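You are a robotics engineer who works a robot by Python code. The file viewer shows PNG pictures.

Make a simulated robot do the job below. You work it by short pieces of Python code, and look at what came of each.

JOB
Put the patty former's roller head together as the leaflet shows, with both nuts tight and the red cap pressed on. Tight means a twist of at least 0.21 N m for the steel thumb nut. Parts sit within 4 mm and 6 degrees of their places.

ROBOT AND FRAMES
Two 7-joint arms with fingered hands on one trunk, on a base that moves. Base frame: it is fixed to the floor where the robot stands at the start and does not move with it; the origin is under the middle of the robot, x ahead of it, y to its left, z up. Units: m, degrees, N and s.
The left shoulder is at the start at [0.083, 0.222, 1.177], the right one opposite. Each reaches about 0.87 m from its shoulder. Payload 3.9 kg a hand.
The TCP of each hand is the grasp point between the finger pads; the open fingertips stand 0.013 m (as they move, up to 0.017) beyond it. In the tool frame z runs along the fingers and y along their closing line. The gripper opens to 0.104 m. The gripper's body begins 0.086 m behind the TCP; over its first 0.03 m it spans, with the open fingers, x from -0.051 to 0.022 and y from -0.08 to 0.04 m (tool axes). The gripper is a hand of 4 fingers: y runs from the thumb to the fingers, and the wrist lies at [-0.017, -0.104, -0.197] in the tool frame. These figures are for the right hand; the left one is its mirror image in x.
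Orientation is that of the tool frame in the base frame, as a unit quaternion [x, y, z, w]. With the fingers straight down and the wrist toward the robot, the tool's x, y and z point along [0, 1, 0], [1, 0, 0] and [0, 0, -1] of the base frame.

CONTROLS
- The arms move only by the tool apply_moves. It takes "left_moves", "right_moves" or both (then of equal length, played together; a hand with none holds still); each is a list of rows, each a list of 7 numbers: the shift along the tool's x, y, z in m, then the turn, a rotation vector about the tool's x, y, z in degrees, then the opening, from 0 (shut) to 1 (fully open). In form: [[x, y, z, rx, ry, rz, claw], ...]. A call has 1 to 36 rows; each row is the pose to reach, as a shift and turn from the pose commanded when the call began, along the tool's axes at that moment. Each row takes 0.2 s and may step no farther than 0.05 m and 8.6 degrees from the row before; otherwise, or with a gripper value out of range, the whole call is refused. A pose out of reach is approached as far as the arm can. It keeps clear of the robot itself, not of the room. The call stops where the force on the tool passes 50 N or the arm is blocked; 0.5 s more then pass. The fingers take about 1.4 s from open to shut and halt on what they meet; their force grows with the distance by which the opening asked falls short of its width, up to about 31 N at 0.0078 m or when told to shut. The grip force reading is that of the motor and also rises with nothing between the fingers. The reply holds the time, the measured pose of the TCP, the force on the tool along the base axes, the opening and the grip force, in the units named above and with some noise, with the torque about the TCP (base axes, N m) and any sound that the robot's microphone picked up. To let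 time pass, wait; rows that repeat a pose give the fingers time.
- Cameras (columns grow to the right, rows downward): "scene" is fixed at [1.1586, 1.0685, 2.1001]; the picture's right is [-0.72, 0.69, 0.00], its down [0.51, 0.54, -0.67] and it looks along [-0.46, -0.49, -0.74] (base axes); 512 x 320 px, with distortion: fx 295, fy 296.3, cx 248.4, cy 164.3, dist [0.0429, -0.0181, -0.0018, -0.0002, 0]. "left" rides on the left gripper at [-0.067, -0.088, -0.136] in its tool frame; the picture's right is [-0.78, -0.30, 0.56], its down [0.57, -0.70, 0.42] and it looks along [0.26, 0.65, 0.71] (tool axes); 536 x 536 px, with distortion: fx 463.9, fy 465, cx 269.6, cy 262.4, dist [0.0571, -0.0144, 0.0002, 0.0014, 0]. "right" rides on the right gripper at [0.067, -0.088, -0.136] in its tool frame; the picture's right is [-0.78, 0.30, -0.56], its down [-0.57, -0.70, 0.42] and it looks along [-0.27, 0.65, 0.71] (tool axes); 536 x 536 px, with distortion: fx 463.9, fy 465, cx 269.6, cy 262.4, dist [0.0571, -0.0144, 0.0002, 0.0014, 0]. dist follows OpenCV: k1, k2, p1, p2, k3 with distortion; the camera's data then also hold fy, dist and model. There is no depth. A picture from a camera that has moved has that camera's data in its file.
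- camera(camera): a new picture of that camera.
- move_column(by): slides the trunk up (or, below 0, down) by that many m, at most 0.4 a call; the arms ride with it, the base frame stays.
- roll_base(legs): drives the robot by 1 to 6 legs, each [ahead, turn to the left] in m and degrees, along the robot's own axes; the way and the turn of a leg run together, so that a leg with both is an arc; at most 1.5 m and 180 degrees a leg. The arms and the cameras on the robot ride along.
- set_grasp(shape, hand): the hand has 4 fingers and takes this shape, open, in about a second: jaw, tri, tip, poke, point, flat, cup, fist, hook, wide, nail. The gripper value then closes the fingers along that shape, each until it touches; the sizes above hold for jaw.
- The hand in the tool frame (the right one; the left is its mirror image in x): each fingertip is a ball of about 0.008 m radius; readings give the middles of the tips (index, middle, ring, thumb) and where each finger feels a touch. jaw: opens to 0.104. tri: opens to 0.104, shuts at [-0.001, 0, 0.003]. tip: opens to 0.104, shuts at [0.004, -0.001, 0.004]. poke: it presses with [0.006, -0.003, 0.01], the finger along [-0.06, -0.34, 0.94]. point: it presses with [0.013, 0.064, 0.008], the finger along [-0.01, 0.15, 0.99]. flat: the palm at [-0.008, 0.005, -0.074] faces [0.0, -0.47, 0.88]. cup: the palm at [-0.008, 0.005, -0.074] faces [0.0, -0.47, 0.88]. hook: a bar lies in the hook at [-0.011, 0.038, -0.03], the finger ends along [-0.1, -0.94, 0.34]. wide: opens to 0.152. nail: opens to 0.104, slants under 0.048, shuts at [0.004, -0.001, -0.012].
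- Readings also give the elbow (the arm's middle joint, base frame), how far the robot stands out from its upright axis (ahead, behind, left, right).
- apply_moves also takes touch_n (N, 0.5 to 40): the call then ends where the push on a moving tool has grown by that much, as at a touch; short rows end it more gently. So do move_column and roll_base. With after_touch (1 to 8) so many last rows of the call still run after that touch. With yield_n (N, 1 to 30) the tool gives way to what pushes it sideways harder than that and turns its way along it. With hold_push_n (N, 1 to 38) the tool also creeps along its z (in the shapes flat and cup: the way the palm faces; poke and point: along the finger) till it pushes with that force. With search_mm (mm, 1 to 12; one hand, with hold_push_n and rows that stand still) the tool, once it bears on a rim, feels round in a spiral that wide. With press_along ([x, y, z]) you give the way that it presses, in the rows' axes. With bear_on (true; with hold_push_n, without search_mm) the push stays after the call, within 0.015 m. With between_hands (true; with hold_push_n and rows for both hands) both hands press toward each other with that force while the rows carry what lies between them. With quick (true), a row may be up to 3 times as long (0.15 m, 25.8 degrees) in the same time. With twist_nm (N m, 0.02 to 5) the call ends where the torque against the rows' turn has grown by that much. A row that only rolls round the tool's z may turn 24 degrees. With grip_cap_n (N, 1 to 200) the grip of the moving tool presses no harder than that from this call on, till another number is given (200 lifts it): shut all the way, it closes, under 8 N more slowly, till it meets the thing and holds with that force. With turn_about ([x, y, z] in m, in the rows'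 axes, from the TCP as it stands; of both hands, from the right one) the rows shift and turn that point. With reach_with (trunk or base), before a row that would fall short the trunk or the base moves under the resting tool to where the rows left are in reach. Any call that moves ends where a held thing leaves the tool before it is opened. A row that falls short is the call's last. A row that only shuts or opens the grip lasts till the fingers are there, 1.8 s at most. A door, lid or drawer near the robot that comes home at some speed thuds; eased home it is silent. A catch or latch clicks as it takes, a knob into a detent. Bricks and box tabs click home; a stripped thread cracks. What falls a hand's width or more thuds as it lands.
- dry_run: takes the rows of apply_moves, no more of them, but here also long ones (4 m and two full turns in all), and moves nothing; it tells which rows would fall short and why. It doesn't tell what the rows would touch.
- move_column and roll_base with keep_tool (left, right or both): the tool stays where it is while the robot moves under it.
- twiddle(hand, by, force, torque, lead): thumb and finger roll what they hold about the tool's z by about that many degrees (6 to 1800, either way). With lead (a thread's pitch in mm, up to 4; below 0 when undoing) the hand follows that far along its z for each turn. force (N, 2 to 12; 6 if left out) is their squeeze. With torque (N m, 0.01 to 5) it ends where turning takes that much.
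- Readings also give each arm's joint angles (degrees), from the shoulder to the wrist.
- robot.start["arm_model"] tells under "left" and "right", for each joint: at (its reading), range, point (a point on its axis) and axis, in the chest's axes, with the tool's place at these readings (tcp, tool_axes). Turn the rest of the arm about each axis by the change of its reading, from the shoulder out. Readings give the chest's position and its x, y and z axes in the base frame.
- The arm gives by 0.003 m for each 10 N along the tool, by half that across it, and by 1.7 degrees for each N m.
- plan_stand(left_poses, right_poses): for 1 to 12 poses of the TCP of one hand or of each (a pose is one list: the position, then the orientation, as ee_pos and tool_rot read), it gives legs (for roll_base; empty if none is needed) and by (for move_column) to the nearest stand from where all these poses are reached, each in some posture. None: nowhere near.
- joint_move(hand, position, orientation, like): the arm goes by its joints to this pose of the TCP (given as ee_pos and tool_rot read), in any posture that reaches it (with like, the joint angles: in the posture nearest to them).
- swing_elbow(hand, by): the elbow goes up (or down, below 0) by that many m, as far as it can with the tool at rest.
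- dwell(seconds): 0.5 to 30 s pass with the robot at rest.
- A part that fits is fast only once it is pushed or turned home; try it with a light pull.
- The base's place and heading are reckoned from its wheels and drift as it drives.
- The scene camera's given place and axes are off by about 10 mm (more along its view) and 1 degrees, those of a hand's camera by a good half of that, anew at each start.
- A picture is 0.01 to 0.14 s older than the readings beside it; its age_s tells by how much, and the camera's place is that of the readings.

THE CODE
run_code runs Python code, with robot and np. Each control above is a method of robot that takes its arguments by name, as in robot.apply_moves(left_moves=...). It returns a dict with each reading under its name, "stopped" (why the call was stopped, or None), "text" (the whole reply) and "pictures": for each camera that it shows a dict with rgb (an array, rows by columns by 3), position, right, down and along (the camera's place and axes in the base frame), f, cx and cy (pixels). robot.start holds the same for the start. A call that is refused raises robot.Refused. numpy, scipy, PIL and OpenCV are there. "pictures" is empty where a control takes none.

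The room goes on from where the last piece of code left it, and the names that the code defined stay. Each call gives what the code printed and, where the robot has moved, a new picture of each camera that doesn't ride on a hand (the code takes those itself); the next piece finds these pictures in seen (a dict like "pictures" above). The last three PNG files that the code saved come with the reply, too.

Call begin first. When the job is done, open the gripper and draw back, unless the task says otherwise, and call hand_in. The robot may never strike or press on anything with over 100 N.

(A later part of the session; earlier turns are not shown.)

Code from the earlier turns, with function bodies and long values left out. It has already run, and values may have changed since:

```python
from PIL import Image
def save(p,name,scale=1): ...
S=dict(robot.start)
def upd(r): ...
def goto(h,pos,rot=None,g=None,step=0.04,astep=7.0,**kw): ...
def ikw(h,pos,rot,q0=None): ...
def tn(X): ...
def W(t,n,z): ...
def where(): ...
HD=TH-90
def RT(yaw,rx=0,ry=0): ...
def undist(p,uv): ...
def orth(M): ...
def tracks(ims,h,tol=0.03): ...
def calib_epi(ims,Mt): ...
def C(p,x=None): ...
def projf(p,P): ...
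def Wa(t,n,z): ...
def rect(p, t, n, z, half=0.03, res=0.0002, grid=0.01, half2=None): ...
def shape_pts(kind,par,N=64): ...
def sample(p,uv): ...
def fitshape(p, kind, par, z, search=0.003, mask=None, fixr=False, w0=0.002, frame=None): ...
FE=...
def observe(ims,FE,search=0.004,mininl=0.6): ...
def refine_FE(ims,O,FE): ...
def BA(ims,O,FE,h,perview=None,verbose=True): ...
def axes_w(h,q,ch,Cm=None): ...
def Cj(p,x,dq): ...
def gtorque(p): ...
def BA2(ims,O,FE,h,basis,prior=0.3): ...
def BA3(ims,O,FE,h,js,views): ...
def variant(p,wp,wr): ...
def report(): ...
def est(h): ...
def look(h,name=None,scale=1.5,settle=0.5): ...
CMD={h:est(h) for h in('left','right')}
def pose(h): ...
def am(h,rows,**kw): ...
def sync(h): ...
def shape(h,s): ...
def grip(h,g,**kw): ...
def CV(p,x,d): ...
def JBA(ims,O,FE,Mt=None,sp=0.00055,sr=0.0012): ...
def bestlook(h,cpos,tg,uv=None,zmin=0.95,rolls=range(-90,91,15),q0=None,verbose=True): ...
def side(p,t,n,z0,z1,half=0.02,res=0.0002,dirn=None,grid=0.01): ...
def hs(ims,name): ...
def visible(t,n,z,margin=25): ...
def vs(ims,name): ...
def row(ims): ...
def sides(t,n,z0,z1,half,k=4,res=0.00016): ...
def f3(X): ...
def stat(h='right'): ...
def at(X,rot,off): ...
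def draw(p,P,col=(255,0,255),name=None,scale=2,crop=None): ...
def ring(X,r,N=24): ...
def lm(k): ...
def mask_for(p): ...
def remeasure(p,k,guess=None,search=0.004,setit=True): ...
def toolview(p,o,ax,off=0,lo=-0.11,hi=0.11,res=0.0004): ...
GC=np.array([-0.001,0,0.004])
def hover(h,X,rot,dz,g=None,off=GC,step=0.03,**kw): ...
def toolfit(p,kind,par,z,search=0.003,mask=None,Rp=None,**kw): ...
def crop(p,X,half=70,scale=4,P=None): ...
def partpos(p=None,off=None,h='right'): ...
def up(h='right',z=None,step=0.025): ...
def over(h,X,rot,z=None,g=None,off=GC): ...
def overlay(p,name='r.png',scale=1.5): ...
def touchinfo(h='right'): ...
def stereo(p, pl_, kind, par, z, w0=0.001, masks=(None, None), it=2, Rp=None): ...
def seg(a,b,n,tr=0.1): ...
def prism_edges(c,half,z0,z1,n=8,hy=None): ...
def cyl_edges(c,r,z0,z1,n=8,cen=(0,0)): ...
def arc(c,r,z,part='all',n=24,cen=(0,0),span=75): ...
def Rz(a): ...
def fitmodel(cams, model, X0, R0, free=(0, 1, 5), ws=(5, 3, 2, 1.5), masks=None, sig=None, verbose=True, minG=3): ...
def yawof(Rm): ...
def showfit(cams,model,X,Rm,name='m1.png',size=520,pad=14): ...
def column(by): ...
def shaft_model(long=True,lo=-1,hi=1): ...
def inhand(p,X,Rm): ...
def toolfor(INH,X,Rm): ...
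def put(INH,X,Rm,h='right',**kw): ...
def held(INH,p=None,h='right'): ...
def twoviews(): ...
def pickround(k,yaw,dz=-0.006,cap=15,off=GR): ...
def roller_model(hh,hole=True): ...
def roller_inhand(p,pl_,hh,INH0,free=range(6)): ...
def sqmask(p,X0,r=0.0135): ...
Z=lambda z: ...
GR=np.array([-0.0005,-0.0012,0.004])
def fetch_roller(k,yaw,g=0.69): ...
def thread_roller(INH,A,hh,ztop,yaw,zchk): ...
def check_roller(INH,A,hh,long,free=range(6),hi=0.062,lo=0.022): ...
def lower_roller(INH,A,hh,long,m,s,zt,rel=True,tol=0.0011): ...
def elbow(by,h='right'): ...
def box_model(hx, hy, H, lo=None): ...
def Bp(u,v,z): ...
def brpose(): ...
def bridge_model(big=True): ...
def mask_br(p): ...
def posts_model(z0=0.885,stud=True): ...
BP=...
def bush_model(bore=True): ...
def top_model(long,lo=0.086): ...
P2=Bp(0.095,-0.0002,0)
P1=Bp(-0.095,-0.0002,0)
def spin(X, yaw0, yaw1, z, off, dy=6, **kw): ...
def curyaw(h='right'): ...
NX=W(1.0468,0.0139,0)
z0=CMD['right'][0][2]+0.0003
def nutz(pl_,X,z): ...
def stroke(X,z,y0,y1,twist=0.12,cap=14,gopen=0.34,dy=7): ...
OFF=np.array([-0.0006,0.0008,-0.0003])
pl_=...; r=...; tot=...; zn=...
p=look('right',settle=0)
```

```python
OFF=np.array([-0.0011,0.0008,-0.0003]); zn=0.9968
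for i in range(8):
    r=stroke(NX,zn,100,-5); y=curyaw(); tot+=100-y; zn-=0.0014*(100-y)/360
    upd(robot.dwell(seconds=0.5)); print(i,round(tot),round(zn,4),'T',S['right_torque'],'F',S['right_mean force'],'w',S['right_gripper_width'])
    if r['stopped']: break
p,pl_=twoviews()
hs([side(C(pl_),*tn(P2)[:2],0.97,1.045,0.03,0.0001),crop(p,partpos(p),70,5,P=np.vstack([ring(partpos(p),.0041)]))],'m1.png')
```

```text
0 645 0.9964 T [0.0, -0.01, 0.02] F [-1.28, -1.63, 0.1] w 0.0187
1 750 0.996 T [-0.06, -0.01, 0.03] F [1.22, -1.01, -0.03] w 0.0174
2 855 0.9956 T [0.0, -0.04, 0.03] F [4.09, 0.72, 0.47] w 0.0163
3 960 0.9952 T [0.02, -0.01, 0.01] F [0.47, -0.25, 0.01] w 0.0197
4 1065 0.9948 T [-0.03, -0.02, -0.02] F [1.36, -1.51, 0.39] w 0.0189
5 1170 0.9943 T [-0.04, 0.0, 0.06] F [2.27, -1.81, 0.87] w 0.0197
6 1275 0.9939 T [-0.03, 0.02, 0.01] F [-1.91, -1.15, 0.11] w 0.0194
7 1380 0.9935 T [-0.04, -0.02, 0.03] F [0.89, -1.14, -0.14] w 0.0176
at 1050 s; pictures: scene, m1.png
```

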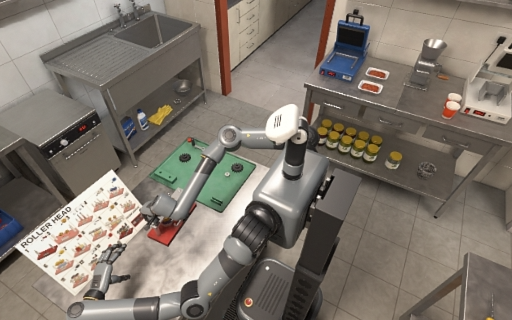

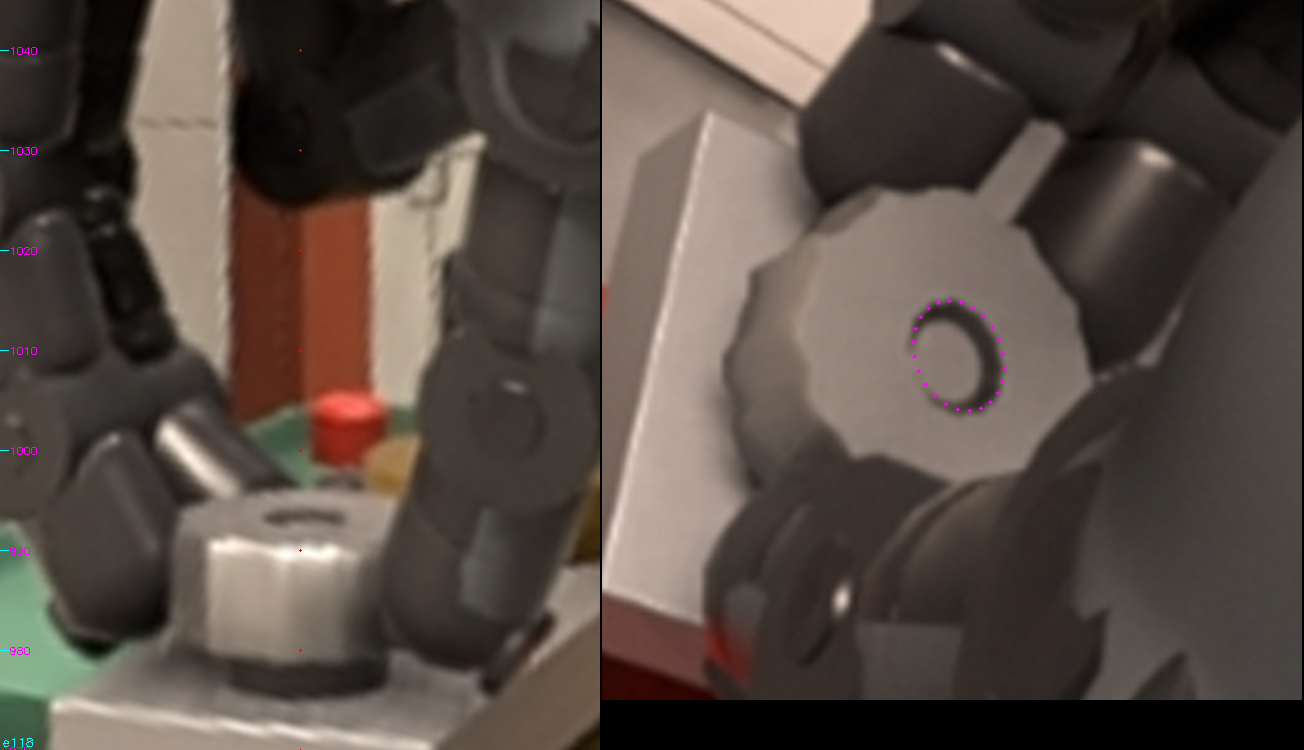

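```python
zn=0.9938
def torq(n=4):
    v=[]
    for i in range(n): upd(robot.dwell(seconds=0.5)); v.append(S['right_torque'][2])
    return round(float(np.mean(v)),3),v
for i in range(3):
    r=stroke(NX,zn,100,-5,twist=0.12,dy=3,cap=20); y=curyaw(); tot+=100-y
    print(i,round(tot),round(y),'T',torq(),'F',S['right_mean force'],'w',S['right_gripper_width'])
    if r['stopped']: break
p,pl_=twoviews()
hs([side(C(pl_),*tn(P2)[:2],0.97,1.045,0.03,0.0001),crop(p,partpos(p),70,5,P=np.vstack([ring(partpos(p),.0041)]))],'m1.png')
```

```text
0 1485 -5 T (0.105, [0.1, 0.09, 0.11, 0.12]) F [2.51, 0.58, -0.01] w 0.0177
STOP: stopped in row 7 (right hand): the torque grew by the amount asked; the commanded pose is now the measured one
1 1502 83 T (0.043, [0.02, 0.05, 0.04, 0.06]) F [-0.8, 1.09, -0.11] w 0.0165
at 1081 s; pictures: scene, m1.png
```

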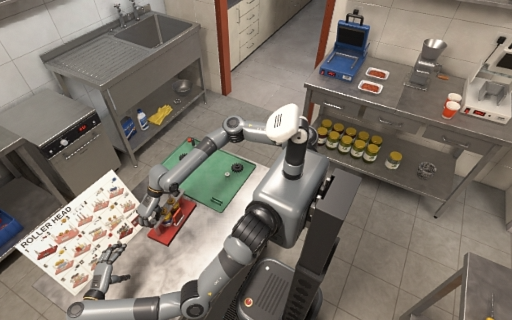

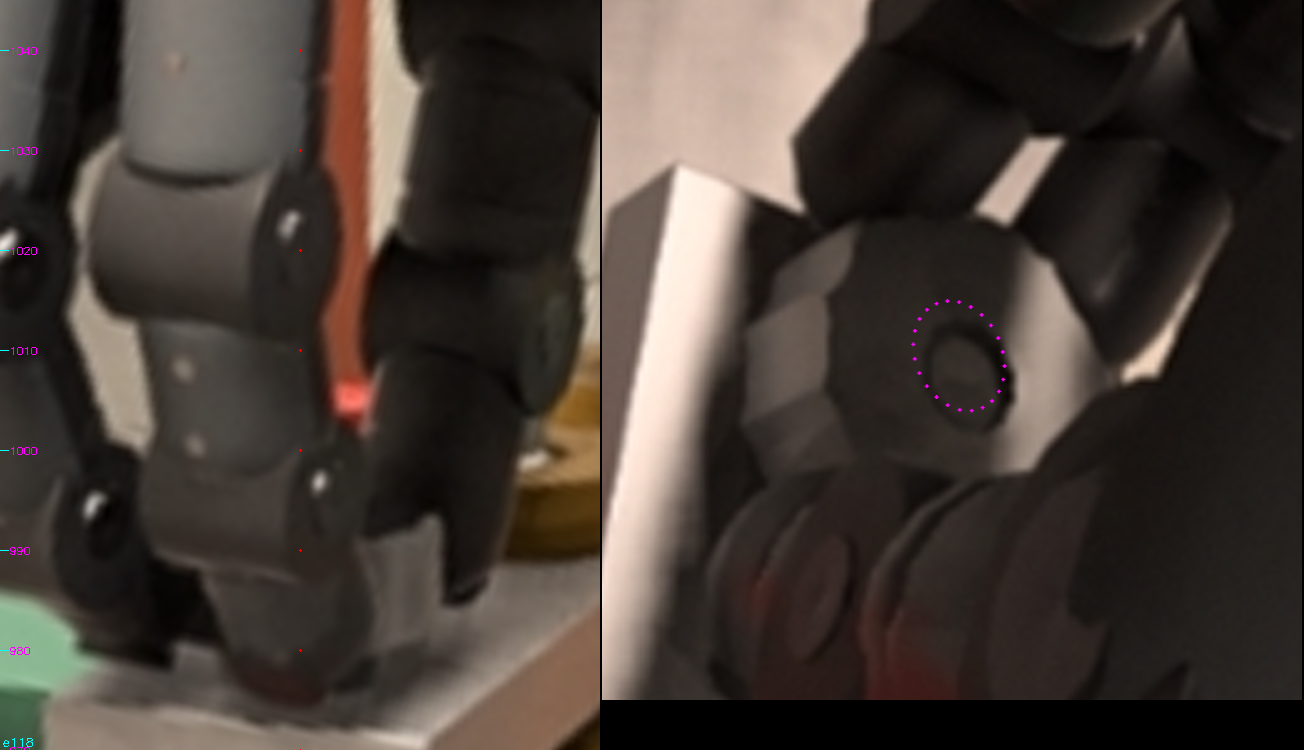

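```python
def tighten(X,z,target=0.30,ymin=-5,dy=3,maxn=30):
    y=curyaw()
    for i in range(maxn):
        if y-dy<ymin: print('end of stroke'); return False
        r=spin(X,y,y-dy,z,OFF,dy=1.5); y-=dy
        t,v=torq(3); print(round(y,1),t,v,'F',S['right_mean force'],'w',S['right_gripper_width'],'gf',S['right_grasp_force'])
        if t>=target or r['stopped']: return True
    return False
grip('right',0.0,grip_cap_n=30); print(torq(),touchinfo())
tighten(NX,zn,maxn=10)
p,pl_=twoviews(); print(touchinfo())
hs([side(C(pl_),*tn(P2)[:2],0.97,1.045,0.03,0.0001),crop(p,partpos(p),70,5,P=np.vstack([ring(partpos(p),.0041)]))],'m1.png')
```

```text
(-0.013, [-0.05, 0.02, 0.0, -0.02]) ['right_fingertips: [[0.0081, 0.0149, 0.0044], [-0.011, 0.0161, 0.0036], [-0.0296, -0.0038, -0.0641], [-0.0002, -0.0177, 0.0021]]', 'right_touch: [[0.0066, 0.0115, 0.0041], [-0.0096, 0.0123, 0.0046], -, [-0.0021, -0.0131, 0.0019]]']
79.9 0.07 [0.05, 0.05, 0.11] F [2.0, 2.77, 0.13] w 0.0151 gf 29.7
76.9 0.143 [0.13, 0.13, 0.17] F [1.81, 2.82, 0.01] w 0.015 gf 30.1
73.9 0.127 [0.14, 0.14, 0.1] F [2.12, 2.6, 0.21] w 0.0147 gf 30.2
70.9 0.113 [0.12, 0.12, 0.1] F [2.16, 2.67, -0.23] w 0.0147 gf 29.7
67.9 0.157 [0.14, 0.17, 0.16] F [2.72, 4.38, 0.2] w 0.0147 gf 30.1
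64.9 0.203 [0.21, 0.19, 0.21] F [2.43, 4.4, -0.56] w 0.0148 gf 29.7
61.9 0.17 [0.19, 0.16, 0.16] F [2.7, 4.26, -0.09] w 0.0147 gf 30.0
58.9 0.203 [0.21, 0.18, 0.22] F [3.62, 3.36, -0.02] w 0.0147 gf 30.3
55.9 0.203 [0.18, 0.2, 0.23] F [2.67, 5.21, -0.6] w 0.0149 gf 29.7
52.9 0.227 [0.22, 0.25, 0.21] F [3.7, 4.19, -0.32] w 0.0143 gf 29.9
['right_fingertips: [[0.0082, 0.0136, 0.0038], [-0.0107, 0.0174, 0.0031], [-0.0296, -0.0038, -0.0641], [0.0013, -0.0176, 0.0034]]', 'right_touch: [[0.0053, 0.0103, 0.0042], [-0.0103, 0.0122, 0.0039], -, [-0.0001, -0.0124, 0.0031]]']
at 1111 s; pictures: scene, m1.png
```

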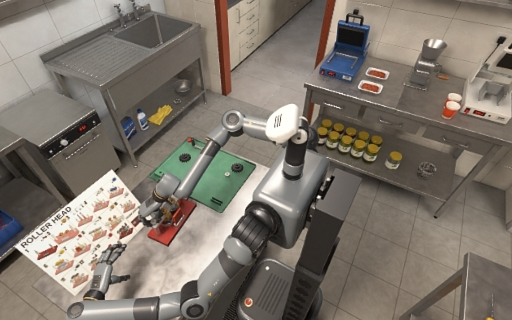

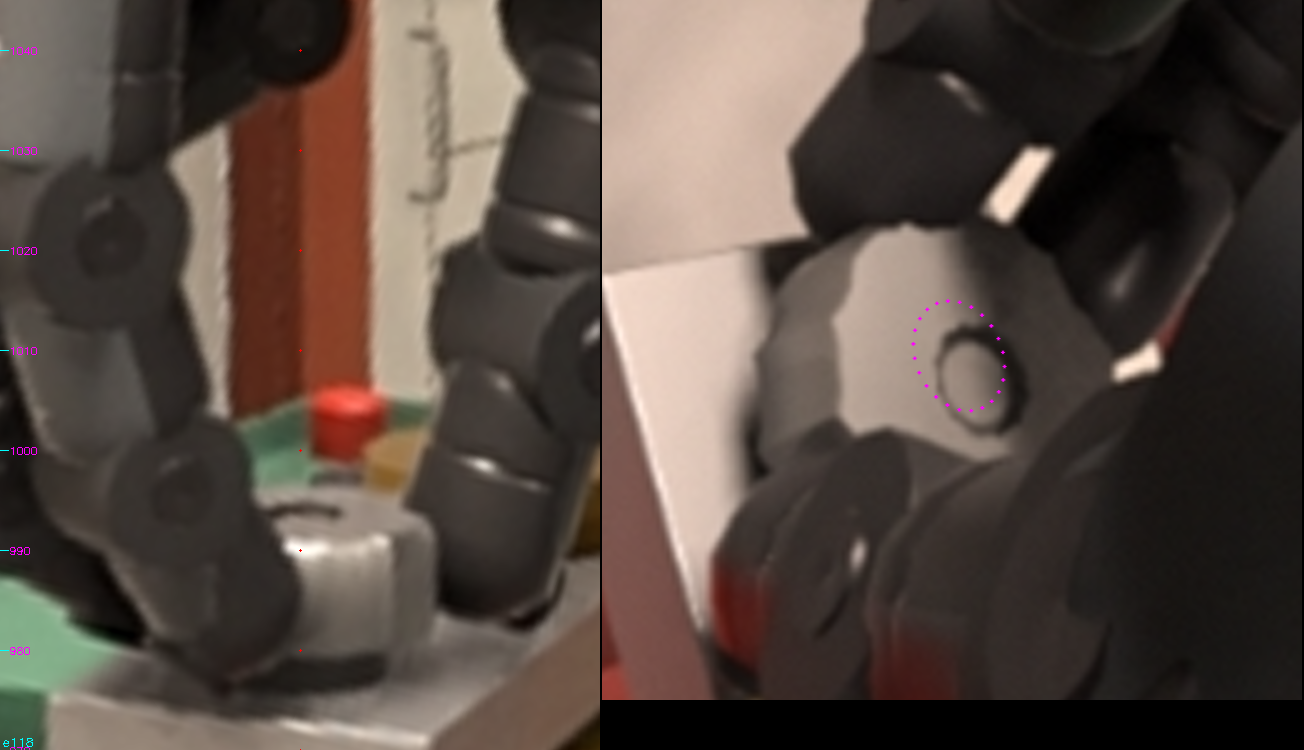

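```python
def torqF(n=4):
    v=[];F=[]
    for i in range(n): upd(robot.dwell(seconds=0.5)); v.append(S['right_torque'][2]); F.append(S['right_mean force'])
    return float(np.mean(v)),np.mean(F,0)
def tighten(X,z,target=0.30,ymin=-5,dy=3,maxn=30):
    y=curyaw(); X=X.copy(); t,F=torqF(2)
    for i in range(maxn):
        if y-dy<ymin: print('end of stroke'); return False
        X[:2]+=np.clip(F[:2]*0.00012,-0.0005,0.0005)
        r=spin(X,y,y-dy,z,OFF,dy=1.5); y-=dy
        t,F=torqF(4); d=est('right')[0]-NX; net=t+d[0]*F[1]-d[1]*F[0]
        print(round(y,1),round(t,3),'net',round(net,3),'F',F.round(1),'w',S['right_gripper_width'])
        if net>=target or r['stopped']: return True
    return False
pa=look('right'); tighten(NX,zn,maxn=12)
p,pl_=twoviews(); print(touchinfo())
hs([side(C(pl_),*tn(P2)[:2],0.97,1.045,0.03,0.0001),rect(C(pa),*tn(NX)[:2],0.994,0.02,0.0001,0.005),rect(C(p),*tn(NX)[:2],0.994,0.02,0.0001,0.005)],'m1.png')
```

```text
49.9 0.235 net 0.229 F [3.2 3.7 0.1] w 0.0143
46.9 0.263 net 0.257 F [ 2.2  2.1 -0.2] w 0.0148
43.9 0.215 net 0.21 F [ 2.4  2.8 -0. ] w 0.0148
40.9 0.255 net 0.25 F [2.4 2.7 0.1] w 0.0149
37.9 0.312 net 0.303 F [ 3.4  1.2 -0.2] w 0.0149
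['right_fingertips: [[0.0084, 0.0129, 0.0035], [-0.0112, 0.0166, 0.0026], [-0.0296, -0.0038, -0.0641], [0.0001, -0.0181, 0.0016]]', 'right_touch: [[0.0048, 0.0088, 0.0043], [-0.011, 0.013, 0.0033], -, [-0.001, -0.0121, 0.0026]]']
at 1129 s; pictures: scene, m1.png
```

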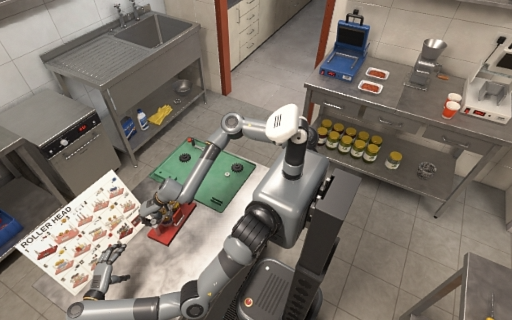

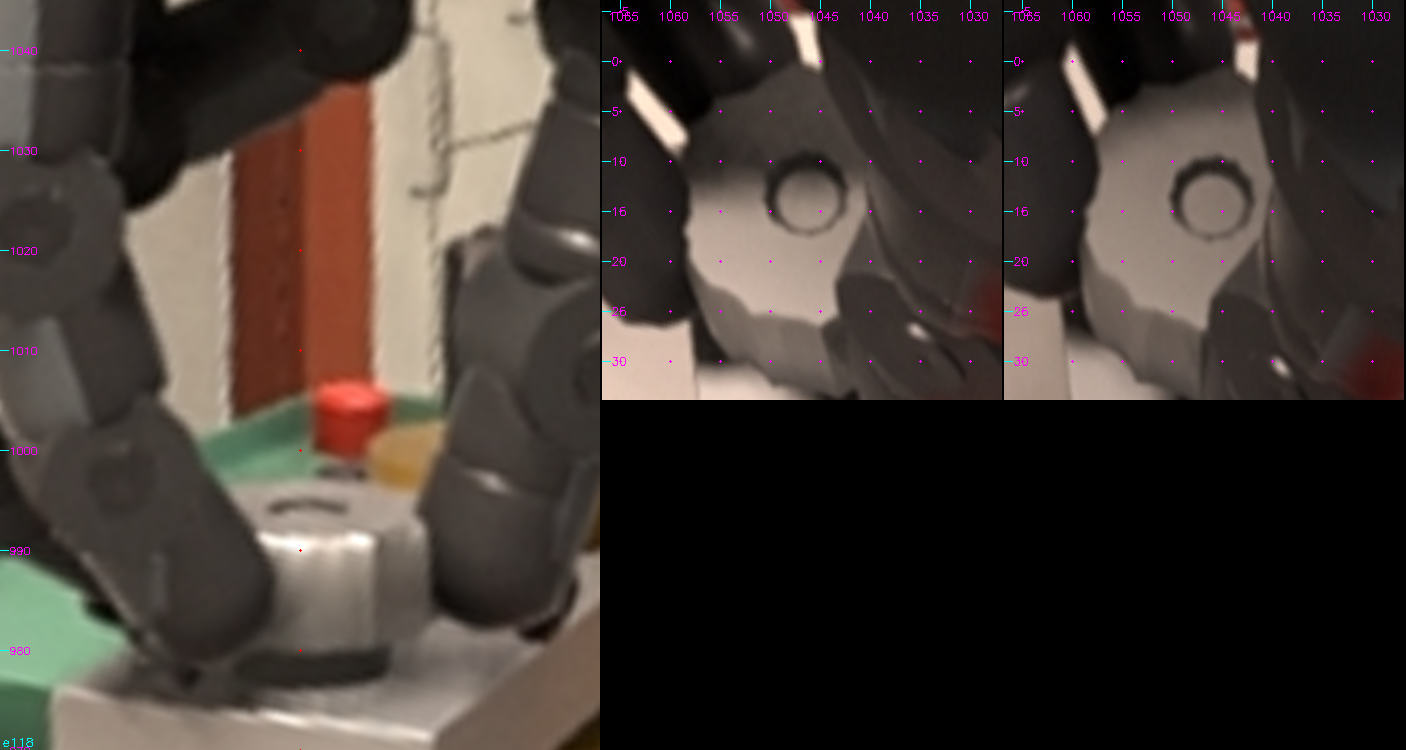

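```python
print('hold',torqF(8))
grip('right',0.36); print('zero',torqF(8))
goto('right',CMD['right'][0]+Z(0.03),step=0.008); up(z=1.09,step=0.02)
goto('right',W(0.80,0.05,1.09),RT(20),step=0.03); column(0.05)
rot=RT(20); hover('right',lm('nut1'),rot,0.12,g=0.37); hover('right',lm('nut1'),rot,0.04,step=0.02)
p=look('right'); r=remeasure(p,'nut1'); overlay(p); stat()
```

```text
hold (0.30125, array([3.4425, 1.0962, 0.03  ]))
zero (-0.010000000000000002, array([-0.0375,  0.0412,  0.045 ]))
chest [0.604, 0.75, 1.3283] elbows [1218.9  379.  1144.5] [ 432.7  214.5 1417.4]
nut1 [586.4  71.4   4.1] [] inl 1.0 shift [0.2 0.5]
tcp [588.1  70.4 923.5] cmd [587.3  70.8 923.9] F [-0.6  0.5  0.5] T [-0.02 -0.01  0.  ] w 0.0383 gf 0.1 q [  65.   81. -114.  121.   -0.  -30.   98.]
at 1153 s; pictures: scene, r.png
```

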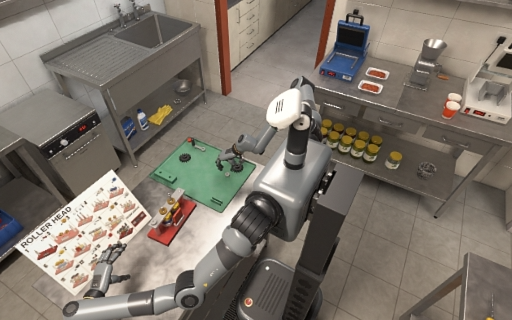

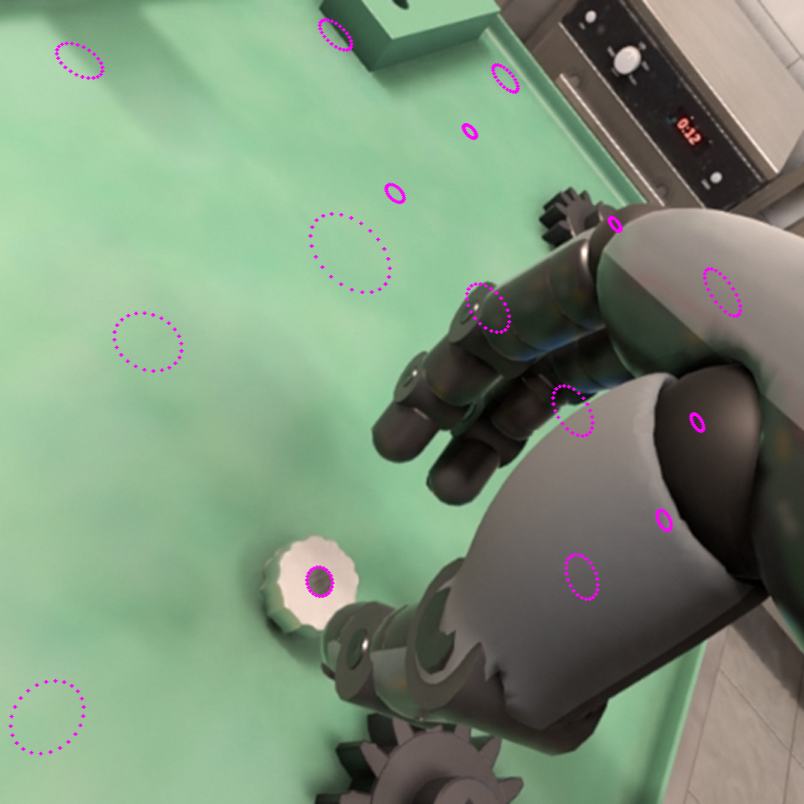

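```python
elbow(-0.12)
pb=pickround('nut1',20,dz=-0.0048,off=GC,cap=14)
OFF=inhand(pb,lm('nut1'),Rz(0))[0]; print(OFF)
up(z=1.0); goto('right',W(0.76,0.02,1.06),RT(30),step=0.03)
for yaw in(-45,-30,7,60): print(yaw,ikw('right',P1+Z(1.0),RT(yaw),S['right_joint angles']))
rot=RT(25); hover('right',P1,rot,1.06,off=OFF,step=0.02); 
p=look('right'); r=toolfit(p,'c',[OFF[0],OFF[1]+0.001,0.0041],OFF[2],w0=0.001); print(r['par']*1000,r['inl']); OFF=np.r_[r['par'][:2],OFF[2]]
b=fitmodel([C(p)],posts_model(),*BP,free=(0,1),masks=[mask_for(p)],ws=(2,1.5))
hover('right',P1,rot,1.0135,off=OFF,step=0.008,touch_n=3)
p,pl_=twoviews(); stat(); print(f3(partpos(p)))
hs([side(C(pl_),*tn(P1)[:2],0.97,1.045,0.03,0.0001),crop(p,partpos(p),70,5,P=np.vstack([ring(partpos(p),.0041),ring(P1+Z(.978),.004)]))],'m1.png'); save(p,'r.png',1.5)
```

```text
elbow [ 304.9  407.5 1221.7] [ 13.  71. -52. 124.  20. -44.  54.]
tcp [587.7  72.4 878.9] cmd [587.5  71.9 879.2] F [-0.1  1.4  0.7] T [ 0.02  0.04 -0.01] w 0.0383 gf 0.2 q [ 11.  65. -54. 117.  15. -41.  53.]
tcp [587.3  72.3 878.7] cmd [587.4  72.  879.1] F [ 1.3 -0.2  0.1] T [ 0.   -0.02  0.01] w 0.0203 gf 13.7 q [ 11.  65. -54. 117.  15. -41.  53.]
['right_fingertips: [[0.0071, 0.017, 0.0039], [-0.0105, 0.0163, 0.0027], [-0.03, -0.0048, -0.0636], [-0.0002, -0.0189, 0.0017]]', 'right_touch: [[0.0051, 0.0116, 0.0046], [-0.0083, 0.0122, 0.0031], -, [0.0014, -0.0134, 0.0019]]']
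[-0.0015  0.0012 -0.0011]
-45 (array([  51.0096,    4.0612,  -61.9803,   78.6756,   12.6063, -111.1565,  111.4035]), np.float64(0.0013929363426864922), np.float64(3.8435139927332784))
-30 (array([  43.8247,    5.0274,  -57.8733,   84.3843,    2.7055, -104.3317,   93.9575]), np.float64(0.0008741347014323048), np.float64(10.668332625398165))
7 (array([ 53.4375,  27.516 , -71.4203, 100.6986,  22.4335, -79.0245,  78.1833]), np.float64(0.00019609728210607692), np.float64(35.97554277150728))
60 (array([ 56.7095,  37.3083, -68.6938, 100.1593,  56.2916, -50.3045,  15.9643]), np.float64(4.772000683550069e-05), np.float64(43.8406628957885))
[-1.5204 -0.7028  4.1062] 1.0
fit [952.2   2.3   0. ] tilt(t,n) [0. 0.] yaw 6.7 n 32 inl 0.66
tcp [ 860.2   -8.8 1012.9] cmd [ 860.1   -8.4 1012.6] F [ 0.2  1.  -0.4] T [-0.03  0.01  0.01] w 0.0201 gf 13.8 q [ 50.  30. -65. 104.  27. -70.  57.]
[ 858.6   -8.9 1013.9]
at 1173 s; pictures: scene, m1.png, r.png
```

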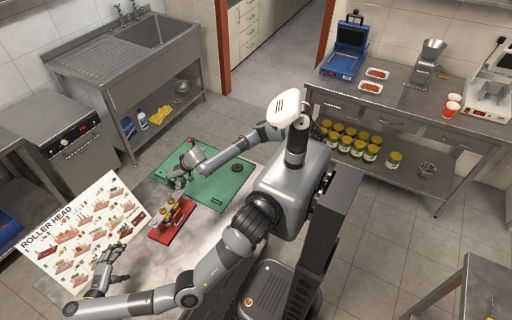

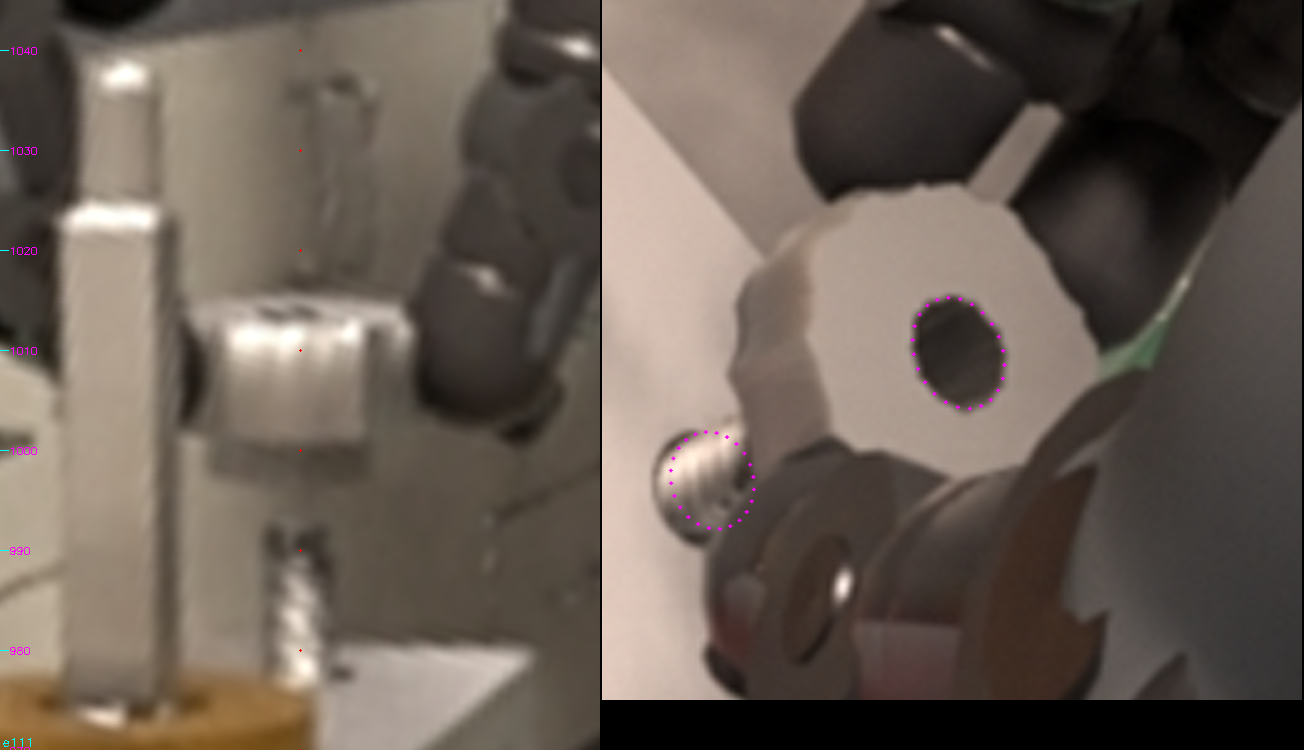

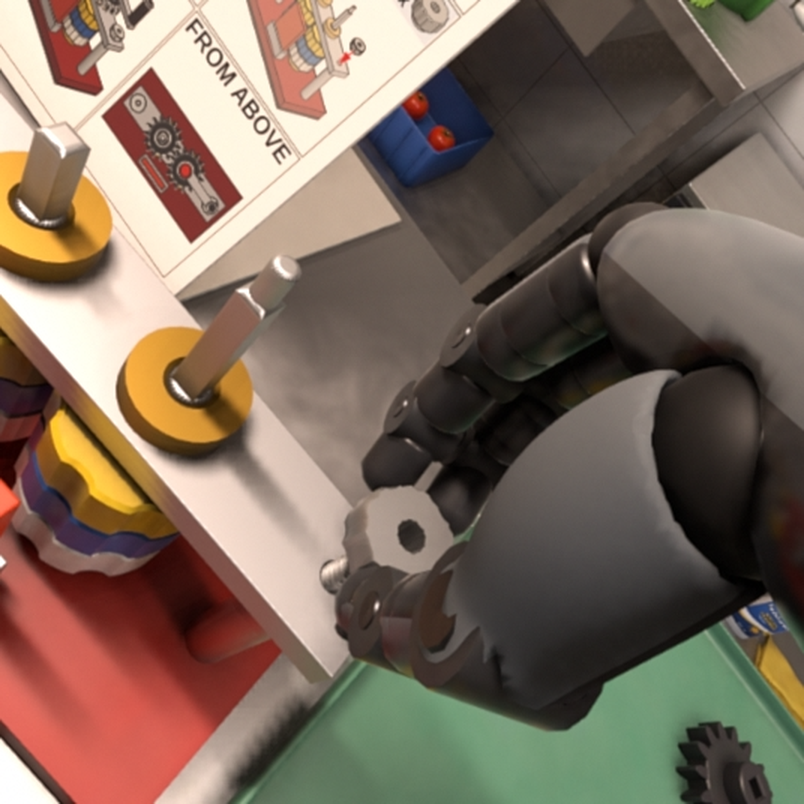

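```python
import inspect
stat('right')
```

```text
tcp [ 860.2   -8.8 1012.9] cmd [ 860.1   -8.4 1012.6] F [ 0.2  1.  -0.4] T [-0.03  0.01  0.01] w 0.0201 gf 13.8 q [ 50.  30. -65. 104.  27. -70.  57.]
at 1173 s; pictures: none, as the robot has not moved
```

```python
p,pl_=twoviews()
print(f3(partpos(p)), f3(P1), OFF, curyaw())
save(hs([p['rgb'],pl_['rgb']]),'a.png') if False else None
```

```text
[ 858.6   -9.  1013.9] [858.2  -8.4   0. ] [-0.0015 -0.0007 -0.0011] 24.96826948368485
at 1175 s; pictures: scene
```

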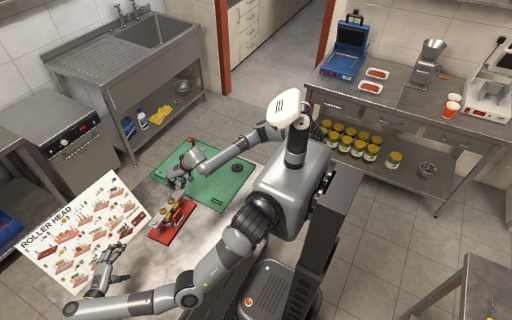

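```python
NX=W(0.8582,-0.0084,0)
print(NX,P1)
r=hover('right',NX+(W(-0.0001,0.0002,0)-W(0,0,0)),RT(25),1.0,off=OFF,step=0.0015,touch_n=2); stat(); print(r['stopped'], f3(partpos()))
p,pl_=twoviews()
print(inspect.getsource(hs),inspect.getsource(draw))
Image.fromarray(np.hstack([side(C(p),.8582,-.0084,0.96,1.03,half=0.035),side(C(pl_),.8582,-.0084,0.96,1.03,half=0.035)]).astype('uint8')).save('a.png')
Image.fromarray(np.hstack([p['rgb'],pl_['rgb']]).astype('uint8')).save('b.png')
```

```text
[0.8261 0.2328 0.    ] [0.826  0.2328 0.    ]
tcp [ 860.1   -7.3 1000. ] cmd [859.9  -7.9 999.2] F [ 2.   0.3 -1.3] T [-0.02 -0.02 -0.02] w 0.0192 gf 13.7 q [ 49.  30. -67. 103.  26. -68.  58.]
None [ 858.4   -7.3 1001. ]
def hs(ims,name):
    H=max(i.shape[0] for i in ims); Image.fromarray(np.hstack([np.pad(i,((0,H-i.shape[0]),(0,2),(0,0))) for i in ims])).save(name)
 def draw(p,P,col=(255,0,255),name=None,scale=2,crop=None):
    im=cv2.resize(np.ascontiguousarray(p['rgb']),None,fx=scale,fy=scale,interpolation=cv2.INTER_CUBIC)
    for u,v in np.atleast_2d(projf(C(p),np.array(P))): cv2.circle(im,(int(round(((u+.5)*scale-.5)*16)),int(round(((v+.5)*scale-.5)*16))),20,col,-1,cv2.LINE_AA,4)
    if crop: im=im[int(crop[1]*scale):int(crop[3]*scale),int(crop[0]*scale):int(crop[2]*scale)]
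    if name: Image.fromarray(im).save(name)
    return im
at 1180 s; pictures: scene, a.png, b.png
```

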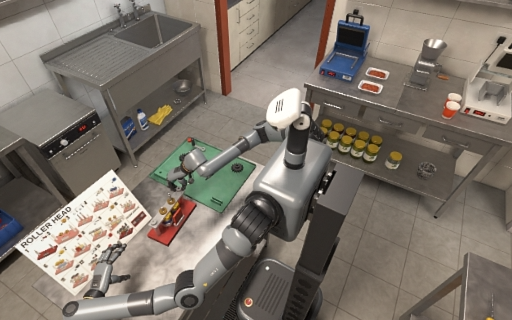

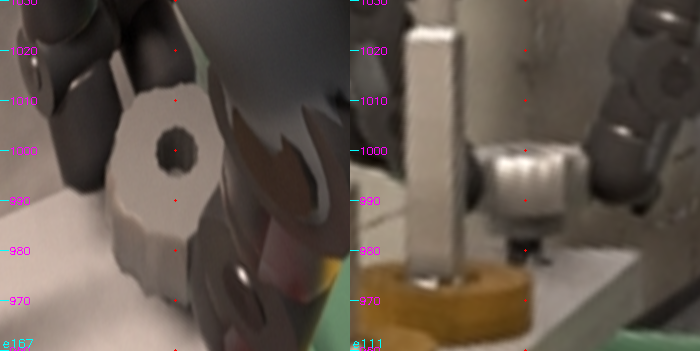

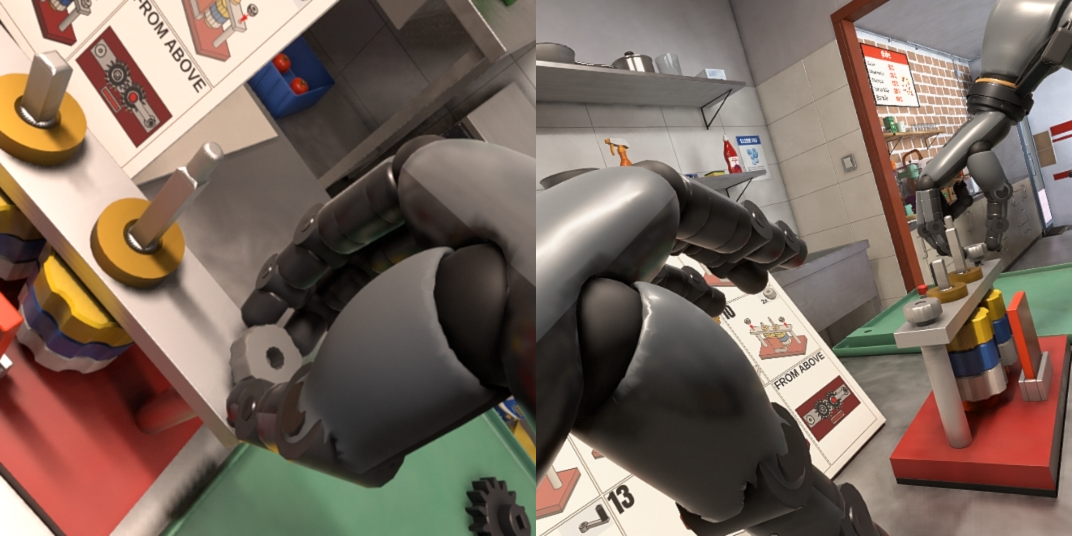

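```python
r=hover('right',NX,RT(25),0.9965,off=OFF,step=0.001,touch_n=2); stat(); print(r['stopped'], f3(partpos()))
t,F=torqF(3); print(t,F)
z=partpos()[2]
r=spin(NX,curyaw(),-30,min(z,0.999),OFF,dy=6,hold_push_n=2,twist_nm=0.15); stat(); print(r['stopped'], f3(partpos()),curyaw())
t,F=torqF(3); print(t,F)
p,pl_=twoviews()
hs([side(C(p),.8582,-.0084,0.96,1.03,half=0.035),side(C(pl_),.8582,-.0084,0.96,1.03,half=0.035)],'a.png')
```

```text
STOP: stopped in row 4 (right hand): the force on the tool changed by as much as was asked; the commanded pose now lies on the row's line, as far along as the tool got
tcp [859.8  -8.1 997.9] cmd [859.8  -8.1 997.9] F [1.3 0.5 0.9] T [ 0.03  0.   -0.02] w 0.0204 gf 14.2 q [ 49.  30. -67. 102.  26. -68.  58.]
stopped in row 4 (right hand): the force on the tool changed by as much as was asked; the commanded pose now lies on the row's line, as far along as the tool got [858.2  -8.1 999. ]
0.013333333333333334 [2.2333 0.31   0.34  ]
tcp [858.9  -9.7 997.1] cmd [858.9  -9.7 997.1] F [2.8 0.2 1.8] T [-0.   -0.01  0.02] w 0.0205 gf 14.6 q [  48.    9.  -63.   86.   10. -104.  100.]
None [857.9  -8.3 998.2] -30.2088657890514
0.013333333333333334 [3.3467 0.2133 1.1633]
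at 1190 s; pictures: scene, a.png
```

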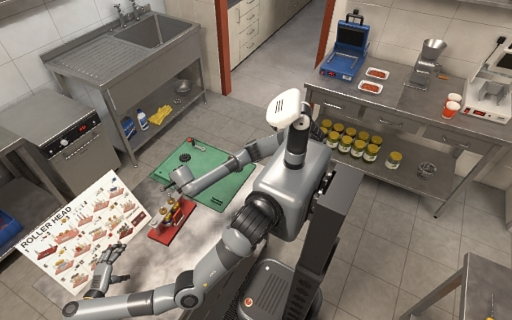

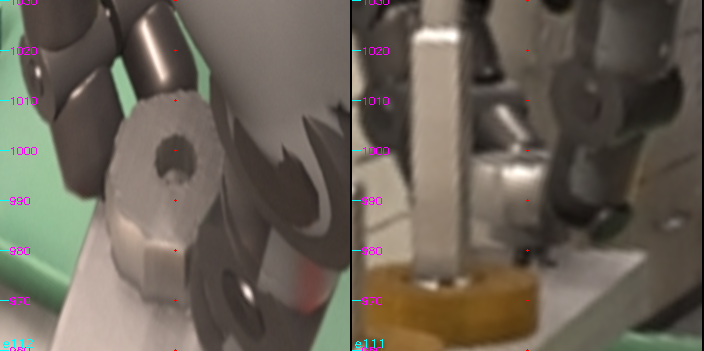

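```python
NX[:2]+=np.array([0.0004,0.0])
OFF=np.array([-0.0011,0.0008,-0.0003])
turned=55; zn=0.9985
for i in range(2):
    r=stroke(NX,zn,55,-33); turned+=88; zn-=88/360*0.0013
    t,F=torqF(2); print(i,turned,round(zn,4),r['stopped'],round(t,3),F.round(1),S['right_gripper_width'])
    if r['stopped']: break
    NX[:2]+=np.clip(F[:2]*0.00008,-0.0004,0.0004)
p,pl_=twoviews()
hs([side(C(p),.8582,-.0084,0.96,1.03,half=0.035),side(C(pl_),.8582,-.0084,0.96,1.03,half=0.035)],'a.png')
```

```text
0 143 0.9982 None 0.015 [-0.2 -0.7  2.8] 0.0204
1 231 0.9979 None 0.03 [-1.7 -1.7  0.5] 0.0193
at 1213 s; pictures: scene, a.png
```

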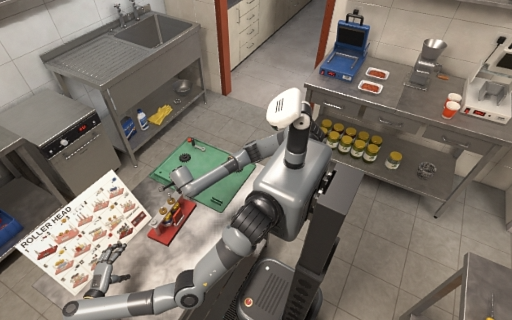

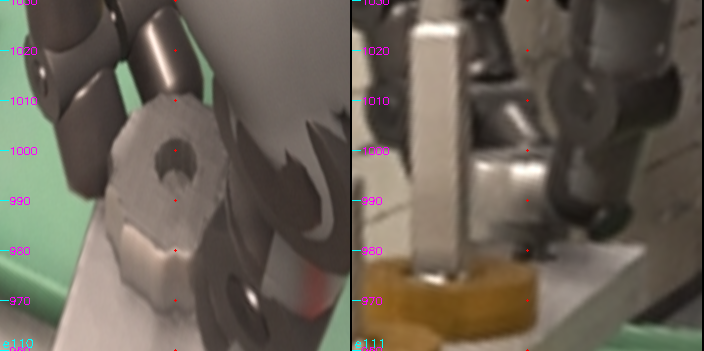

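```python
for i in range(9):
    r=stroke(NX,zn,55,-33); turned+=55-curyaw(); zn-=88/360*0.0013
    t,F=torqF(2); print(i,round(turned),round(zn,4),r['stopped'],round(t,3),F.round(1),S['right_gripper_width'])
    if r['stopped']: break
    NX[:2]+=np.clip(F[:2]*0.00006,-0.0003,0.0003)
p,pl_=twoviews(); print(f3(NX))
hs([side(C(p),.8582,-.0084,0.96,1.03,half=0.035),side(C(pl_),.8582,-.0084,0.96,1.03,half=0.035)],'a.png')
```

```text
0 319 0.9975 None 0.04 [-2.4 -1.9  0.4] 0.0195
1 407 0.9972 None 0.03 [-0.9  0.4  0. ] 0.0198
2 495 0.9969 None 0.01 [ 1.  -1.5  0.8] 0.0195
3 583 0.9966 None 0.025 [ 1.9 -1.9 -0.2] 0.0182
4 671 0.9963 None -0.005 [ 1.7 -2.6  1. ] 0.0173
5 759 0.996 None 0.005 [-0.1 -0.2  0.6] 0.0192
6 847 0.9956 None 0.01 [-1.7 -1.7  0.2] 0.019
7 935 0.9953 None 0.035 [ 0.8 -3.   0.7] 0.0189
8 1023 0.995 None 0.045 [-1.1  1.   0.1] 0.0201
[858.1  -9.3   0. ]
at 1309 s; pictures: scene, a.png
```

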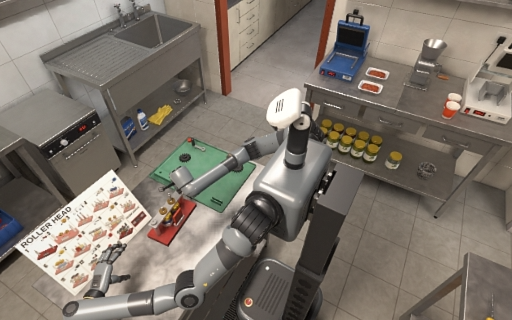

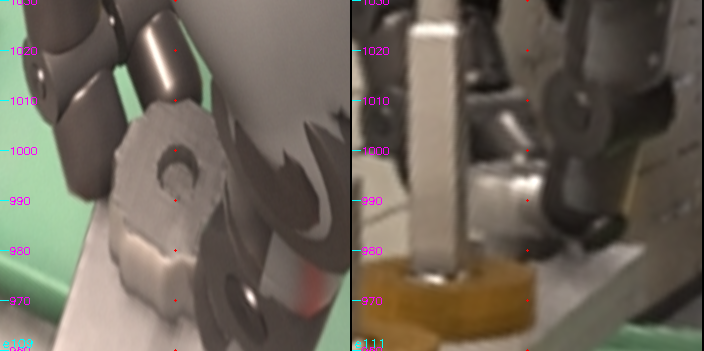

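```python
for i in range(10):
    r=stroke(NX,max(zn,0.9938),55,-33,dy=4,cap=18); turned+=55-curyaw(); zn-=88/360*0.0013
    t,F=torqF(2); print(i,round(turned),round(zn,4),r['stopped'],round(t,3),F.round(1),S['right_gripper_width'])
    if r['stopped'] or t>0.12: break
    NX[:2]+=np.clip(F[:2]*0.00005,-0.0003,0.0003)
p,pl_=twoviews(); print(f3(NX),curyaw())
hs([side(C(p),.8582,-.0084,0.96,1.03,half=0.035),side(C(pl_),.8582,-.0084,0.96,1.03,half=0.035)],'a.png')
```

```text
0 1111 0.9947 None 0.05 [ 1.  -0.8  0.2] 0.0178
1 1199 0.9944 None 0.03 [-0.8  0.2  0.5] 0.0179
2 1287 0.9941 None 0.03 [-2.3  2.4 -0.1] 0.0181
3 1375 0.9937 None 0.01 [-5.9  1.9  0.3] 0.0176
4 1463 0.9934 None 0.075 [-4.   0.7  0. ] 0.0174
STOP: stopped in row 13 (right hand): the torque grew by the amount asked; the commanded pose is now the measured one
5 1511 0.9931 stopped in row 13 (right hand): the torque grew by the amount asked; the commanded pose is now the measured one 0.11 [-1.3  0.6  0.1] 0.0181
[857.6  -8.9   0. ] 6.99979284583236
at 1386 s; pictures: scene, a.png
```

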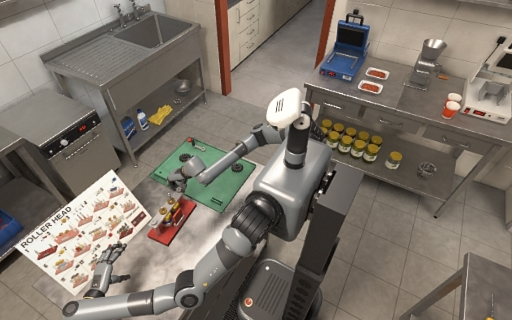

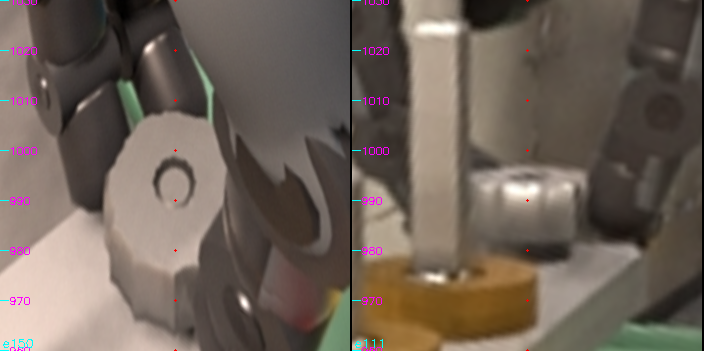

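```python
zn=0.9936
grip('right',0.34)
spin(NX,curyaw(),52,zn,OFF,dy=8)
hover('right',np.r_[NX[:2],0],RT(52),zn,off=OFF,step=0.004)
t0,F0=torqF(4); print('free',t0,F0)
grip('right',0,grip_cap_n=30); stat()
ok=tighten(NX,zn,target=0.30,ymin=-30,maxn=26); print(ok)
```

```text
free -0.004999999999999999 [ 0.09    0.1075 -0.1925]
tcp [858.6  -6.6 992.4] cmd [858.2  -7.1 993. ] F [-0.3 -0.5  0.2] T [-0.05 -0.02 -0.01] w 0.0201 gf 20.9 q [ 56.  38. -71. 102.  47. -50.  30.]
48.8 0.08 net 0.079 F [-0.1  1.9 -0.1] w 0.017
45.8 0.098 net 0.095 F [1.  3.4 0. ] w 0.0169
42.8 0.092 net 0.087 F [2.4 3.2 0.2] w 0.0166
39.8 0.048 net 0.046 F [2.7 3.8 0. ] w 0.0165
36.8 0.17 net 0.171 F [ 2.5  3.7 -0.1] w 0.0166
33.8 0.155 net 0.147 F [ 3.3  1.5 -0. ] w 0.0166
30.8 0.195 net 0.185 F [3.5 1.2 0.2] w 0.0168
27.8 0.188 net 0.179 F [ 3.   1.2 -0.1] w 0.0168
24.8 0.205 net 0.193 F [ 2.5 -0.8 -0.1] w 0.0159
21.8 0.165 net 0.153 F [ 2.2 -1.  -0.2] w 0.0163
18.8 0.2 net 0.188 F [ 2.7 -0.3 -0.2] w 0.0161
15.8 0.235 net 0.228 F [ 1.6 -0.5 -0.2] w 0.0166
12.8 0.2 net 0.196 F [ 0.9 -0.3 -2. ] w 0.0169
9.8 0.232 net 0.226 F [ 2.8  0.6 -0.3] w 0.0161
6.8 0.245 net 0.241 F [2.6 0.8 0.1] w 0.0165
3.8 0.275 net 0.264 F [ 1.8 -1.3  0.1] w 0.0164
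0.8 0.297 net 0.288 F [ 0.2 -2.4 -2. ] w 0.0163
-2.2 0.307 net 0.298 F [ 1.5 -1.7 -0.2] w 0.0163
-5.2 0.318 net 0.311 F [ 1.3 -0.9 -2.4] w 0.0163
True
at 1452 s; pictures: scene
```

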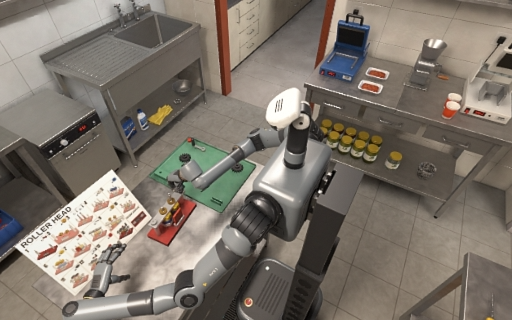

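```python
t,F=torqF(8); print(t,F)
grip('right',0.45); t,F=torqF(4); print('free',t,F)
up('right',1.10,step=0.015); stat()
p,pl_=twoviews()
save(p,'a.png',1.5); save(pl_,'b.png',1.5)
print({k:(v[0],np.round(v[1],4),v[2]) for k,v in FE.items() if k in('gear1','gear2','crank','cap')}, FE.keys())
print(GC,GR)
```

```text
0.31625000000000003 [ 1.2087 -1.115  -2.3225]
free -0.004999999999999999 [ 0.105   0.1    -0.1225]
tcp [ 863.7   -7.2 1100.3] cmd [ 863.6   -7.7 1100.1] F [-0.4  0.1 -0.3] T [0.01 0.01 0.  ] w 0.0475 gf 0.2 q [  57.   21.  -60.  103.   24. -100.   82.]
{'gear1': ('s', array([ 0.5135,  0.0878,  0.0056, -2.5022]), np.float64(0.8896558883911687)), 'gear2': ('s', array([ 0.607 , -0.2063,  0.0044, 60.4228]), np.float64(0.8885918149813764)), 'crank': ('s', array([ 0.5016, -0.1563,  0.0048,  2.5776]), np.float64(0.8807928379073471))} dict_keys(['bushA', 'brA', 'brB', 'bra', 'brb', 'blue1', 'blue2', 'white2', 'white1', 'h1', 'h2', 'nut2', 'nut1', 'yel1', 'yel2', 'bushC', 'bushD', 'gear1', 'gear2', 'crank'])
[-0.001  0.     0.004] [-0.0005 -0.0012  0.004 ]
at 1465 s; pictures: scene, a.png, b.png
```

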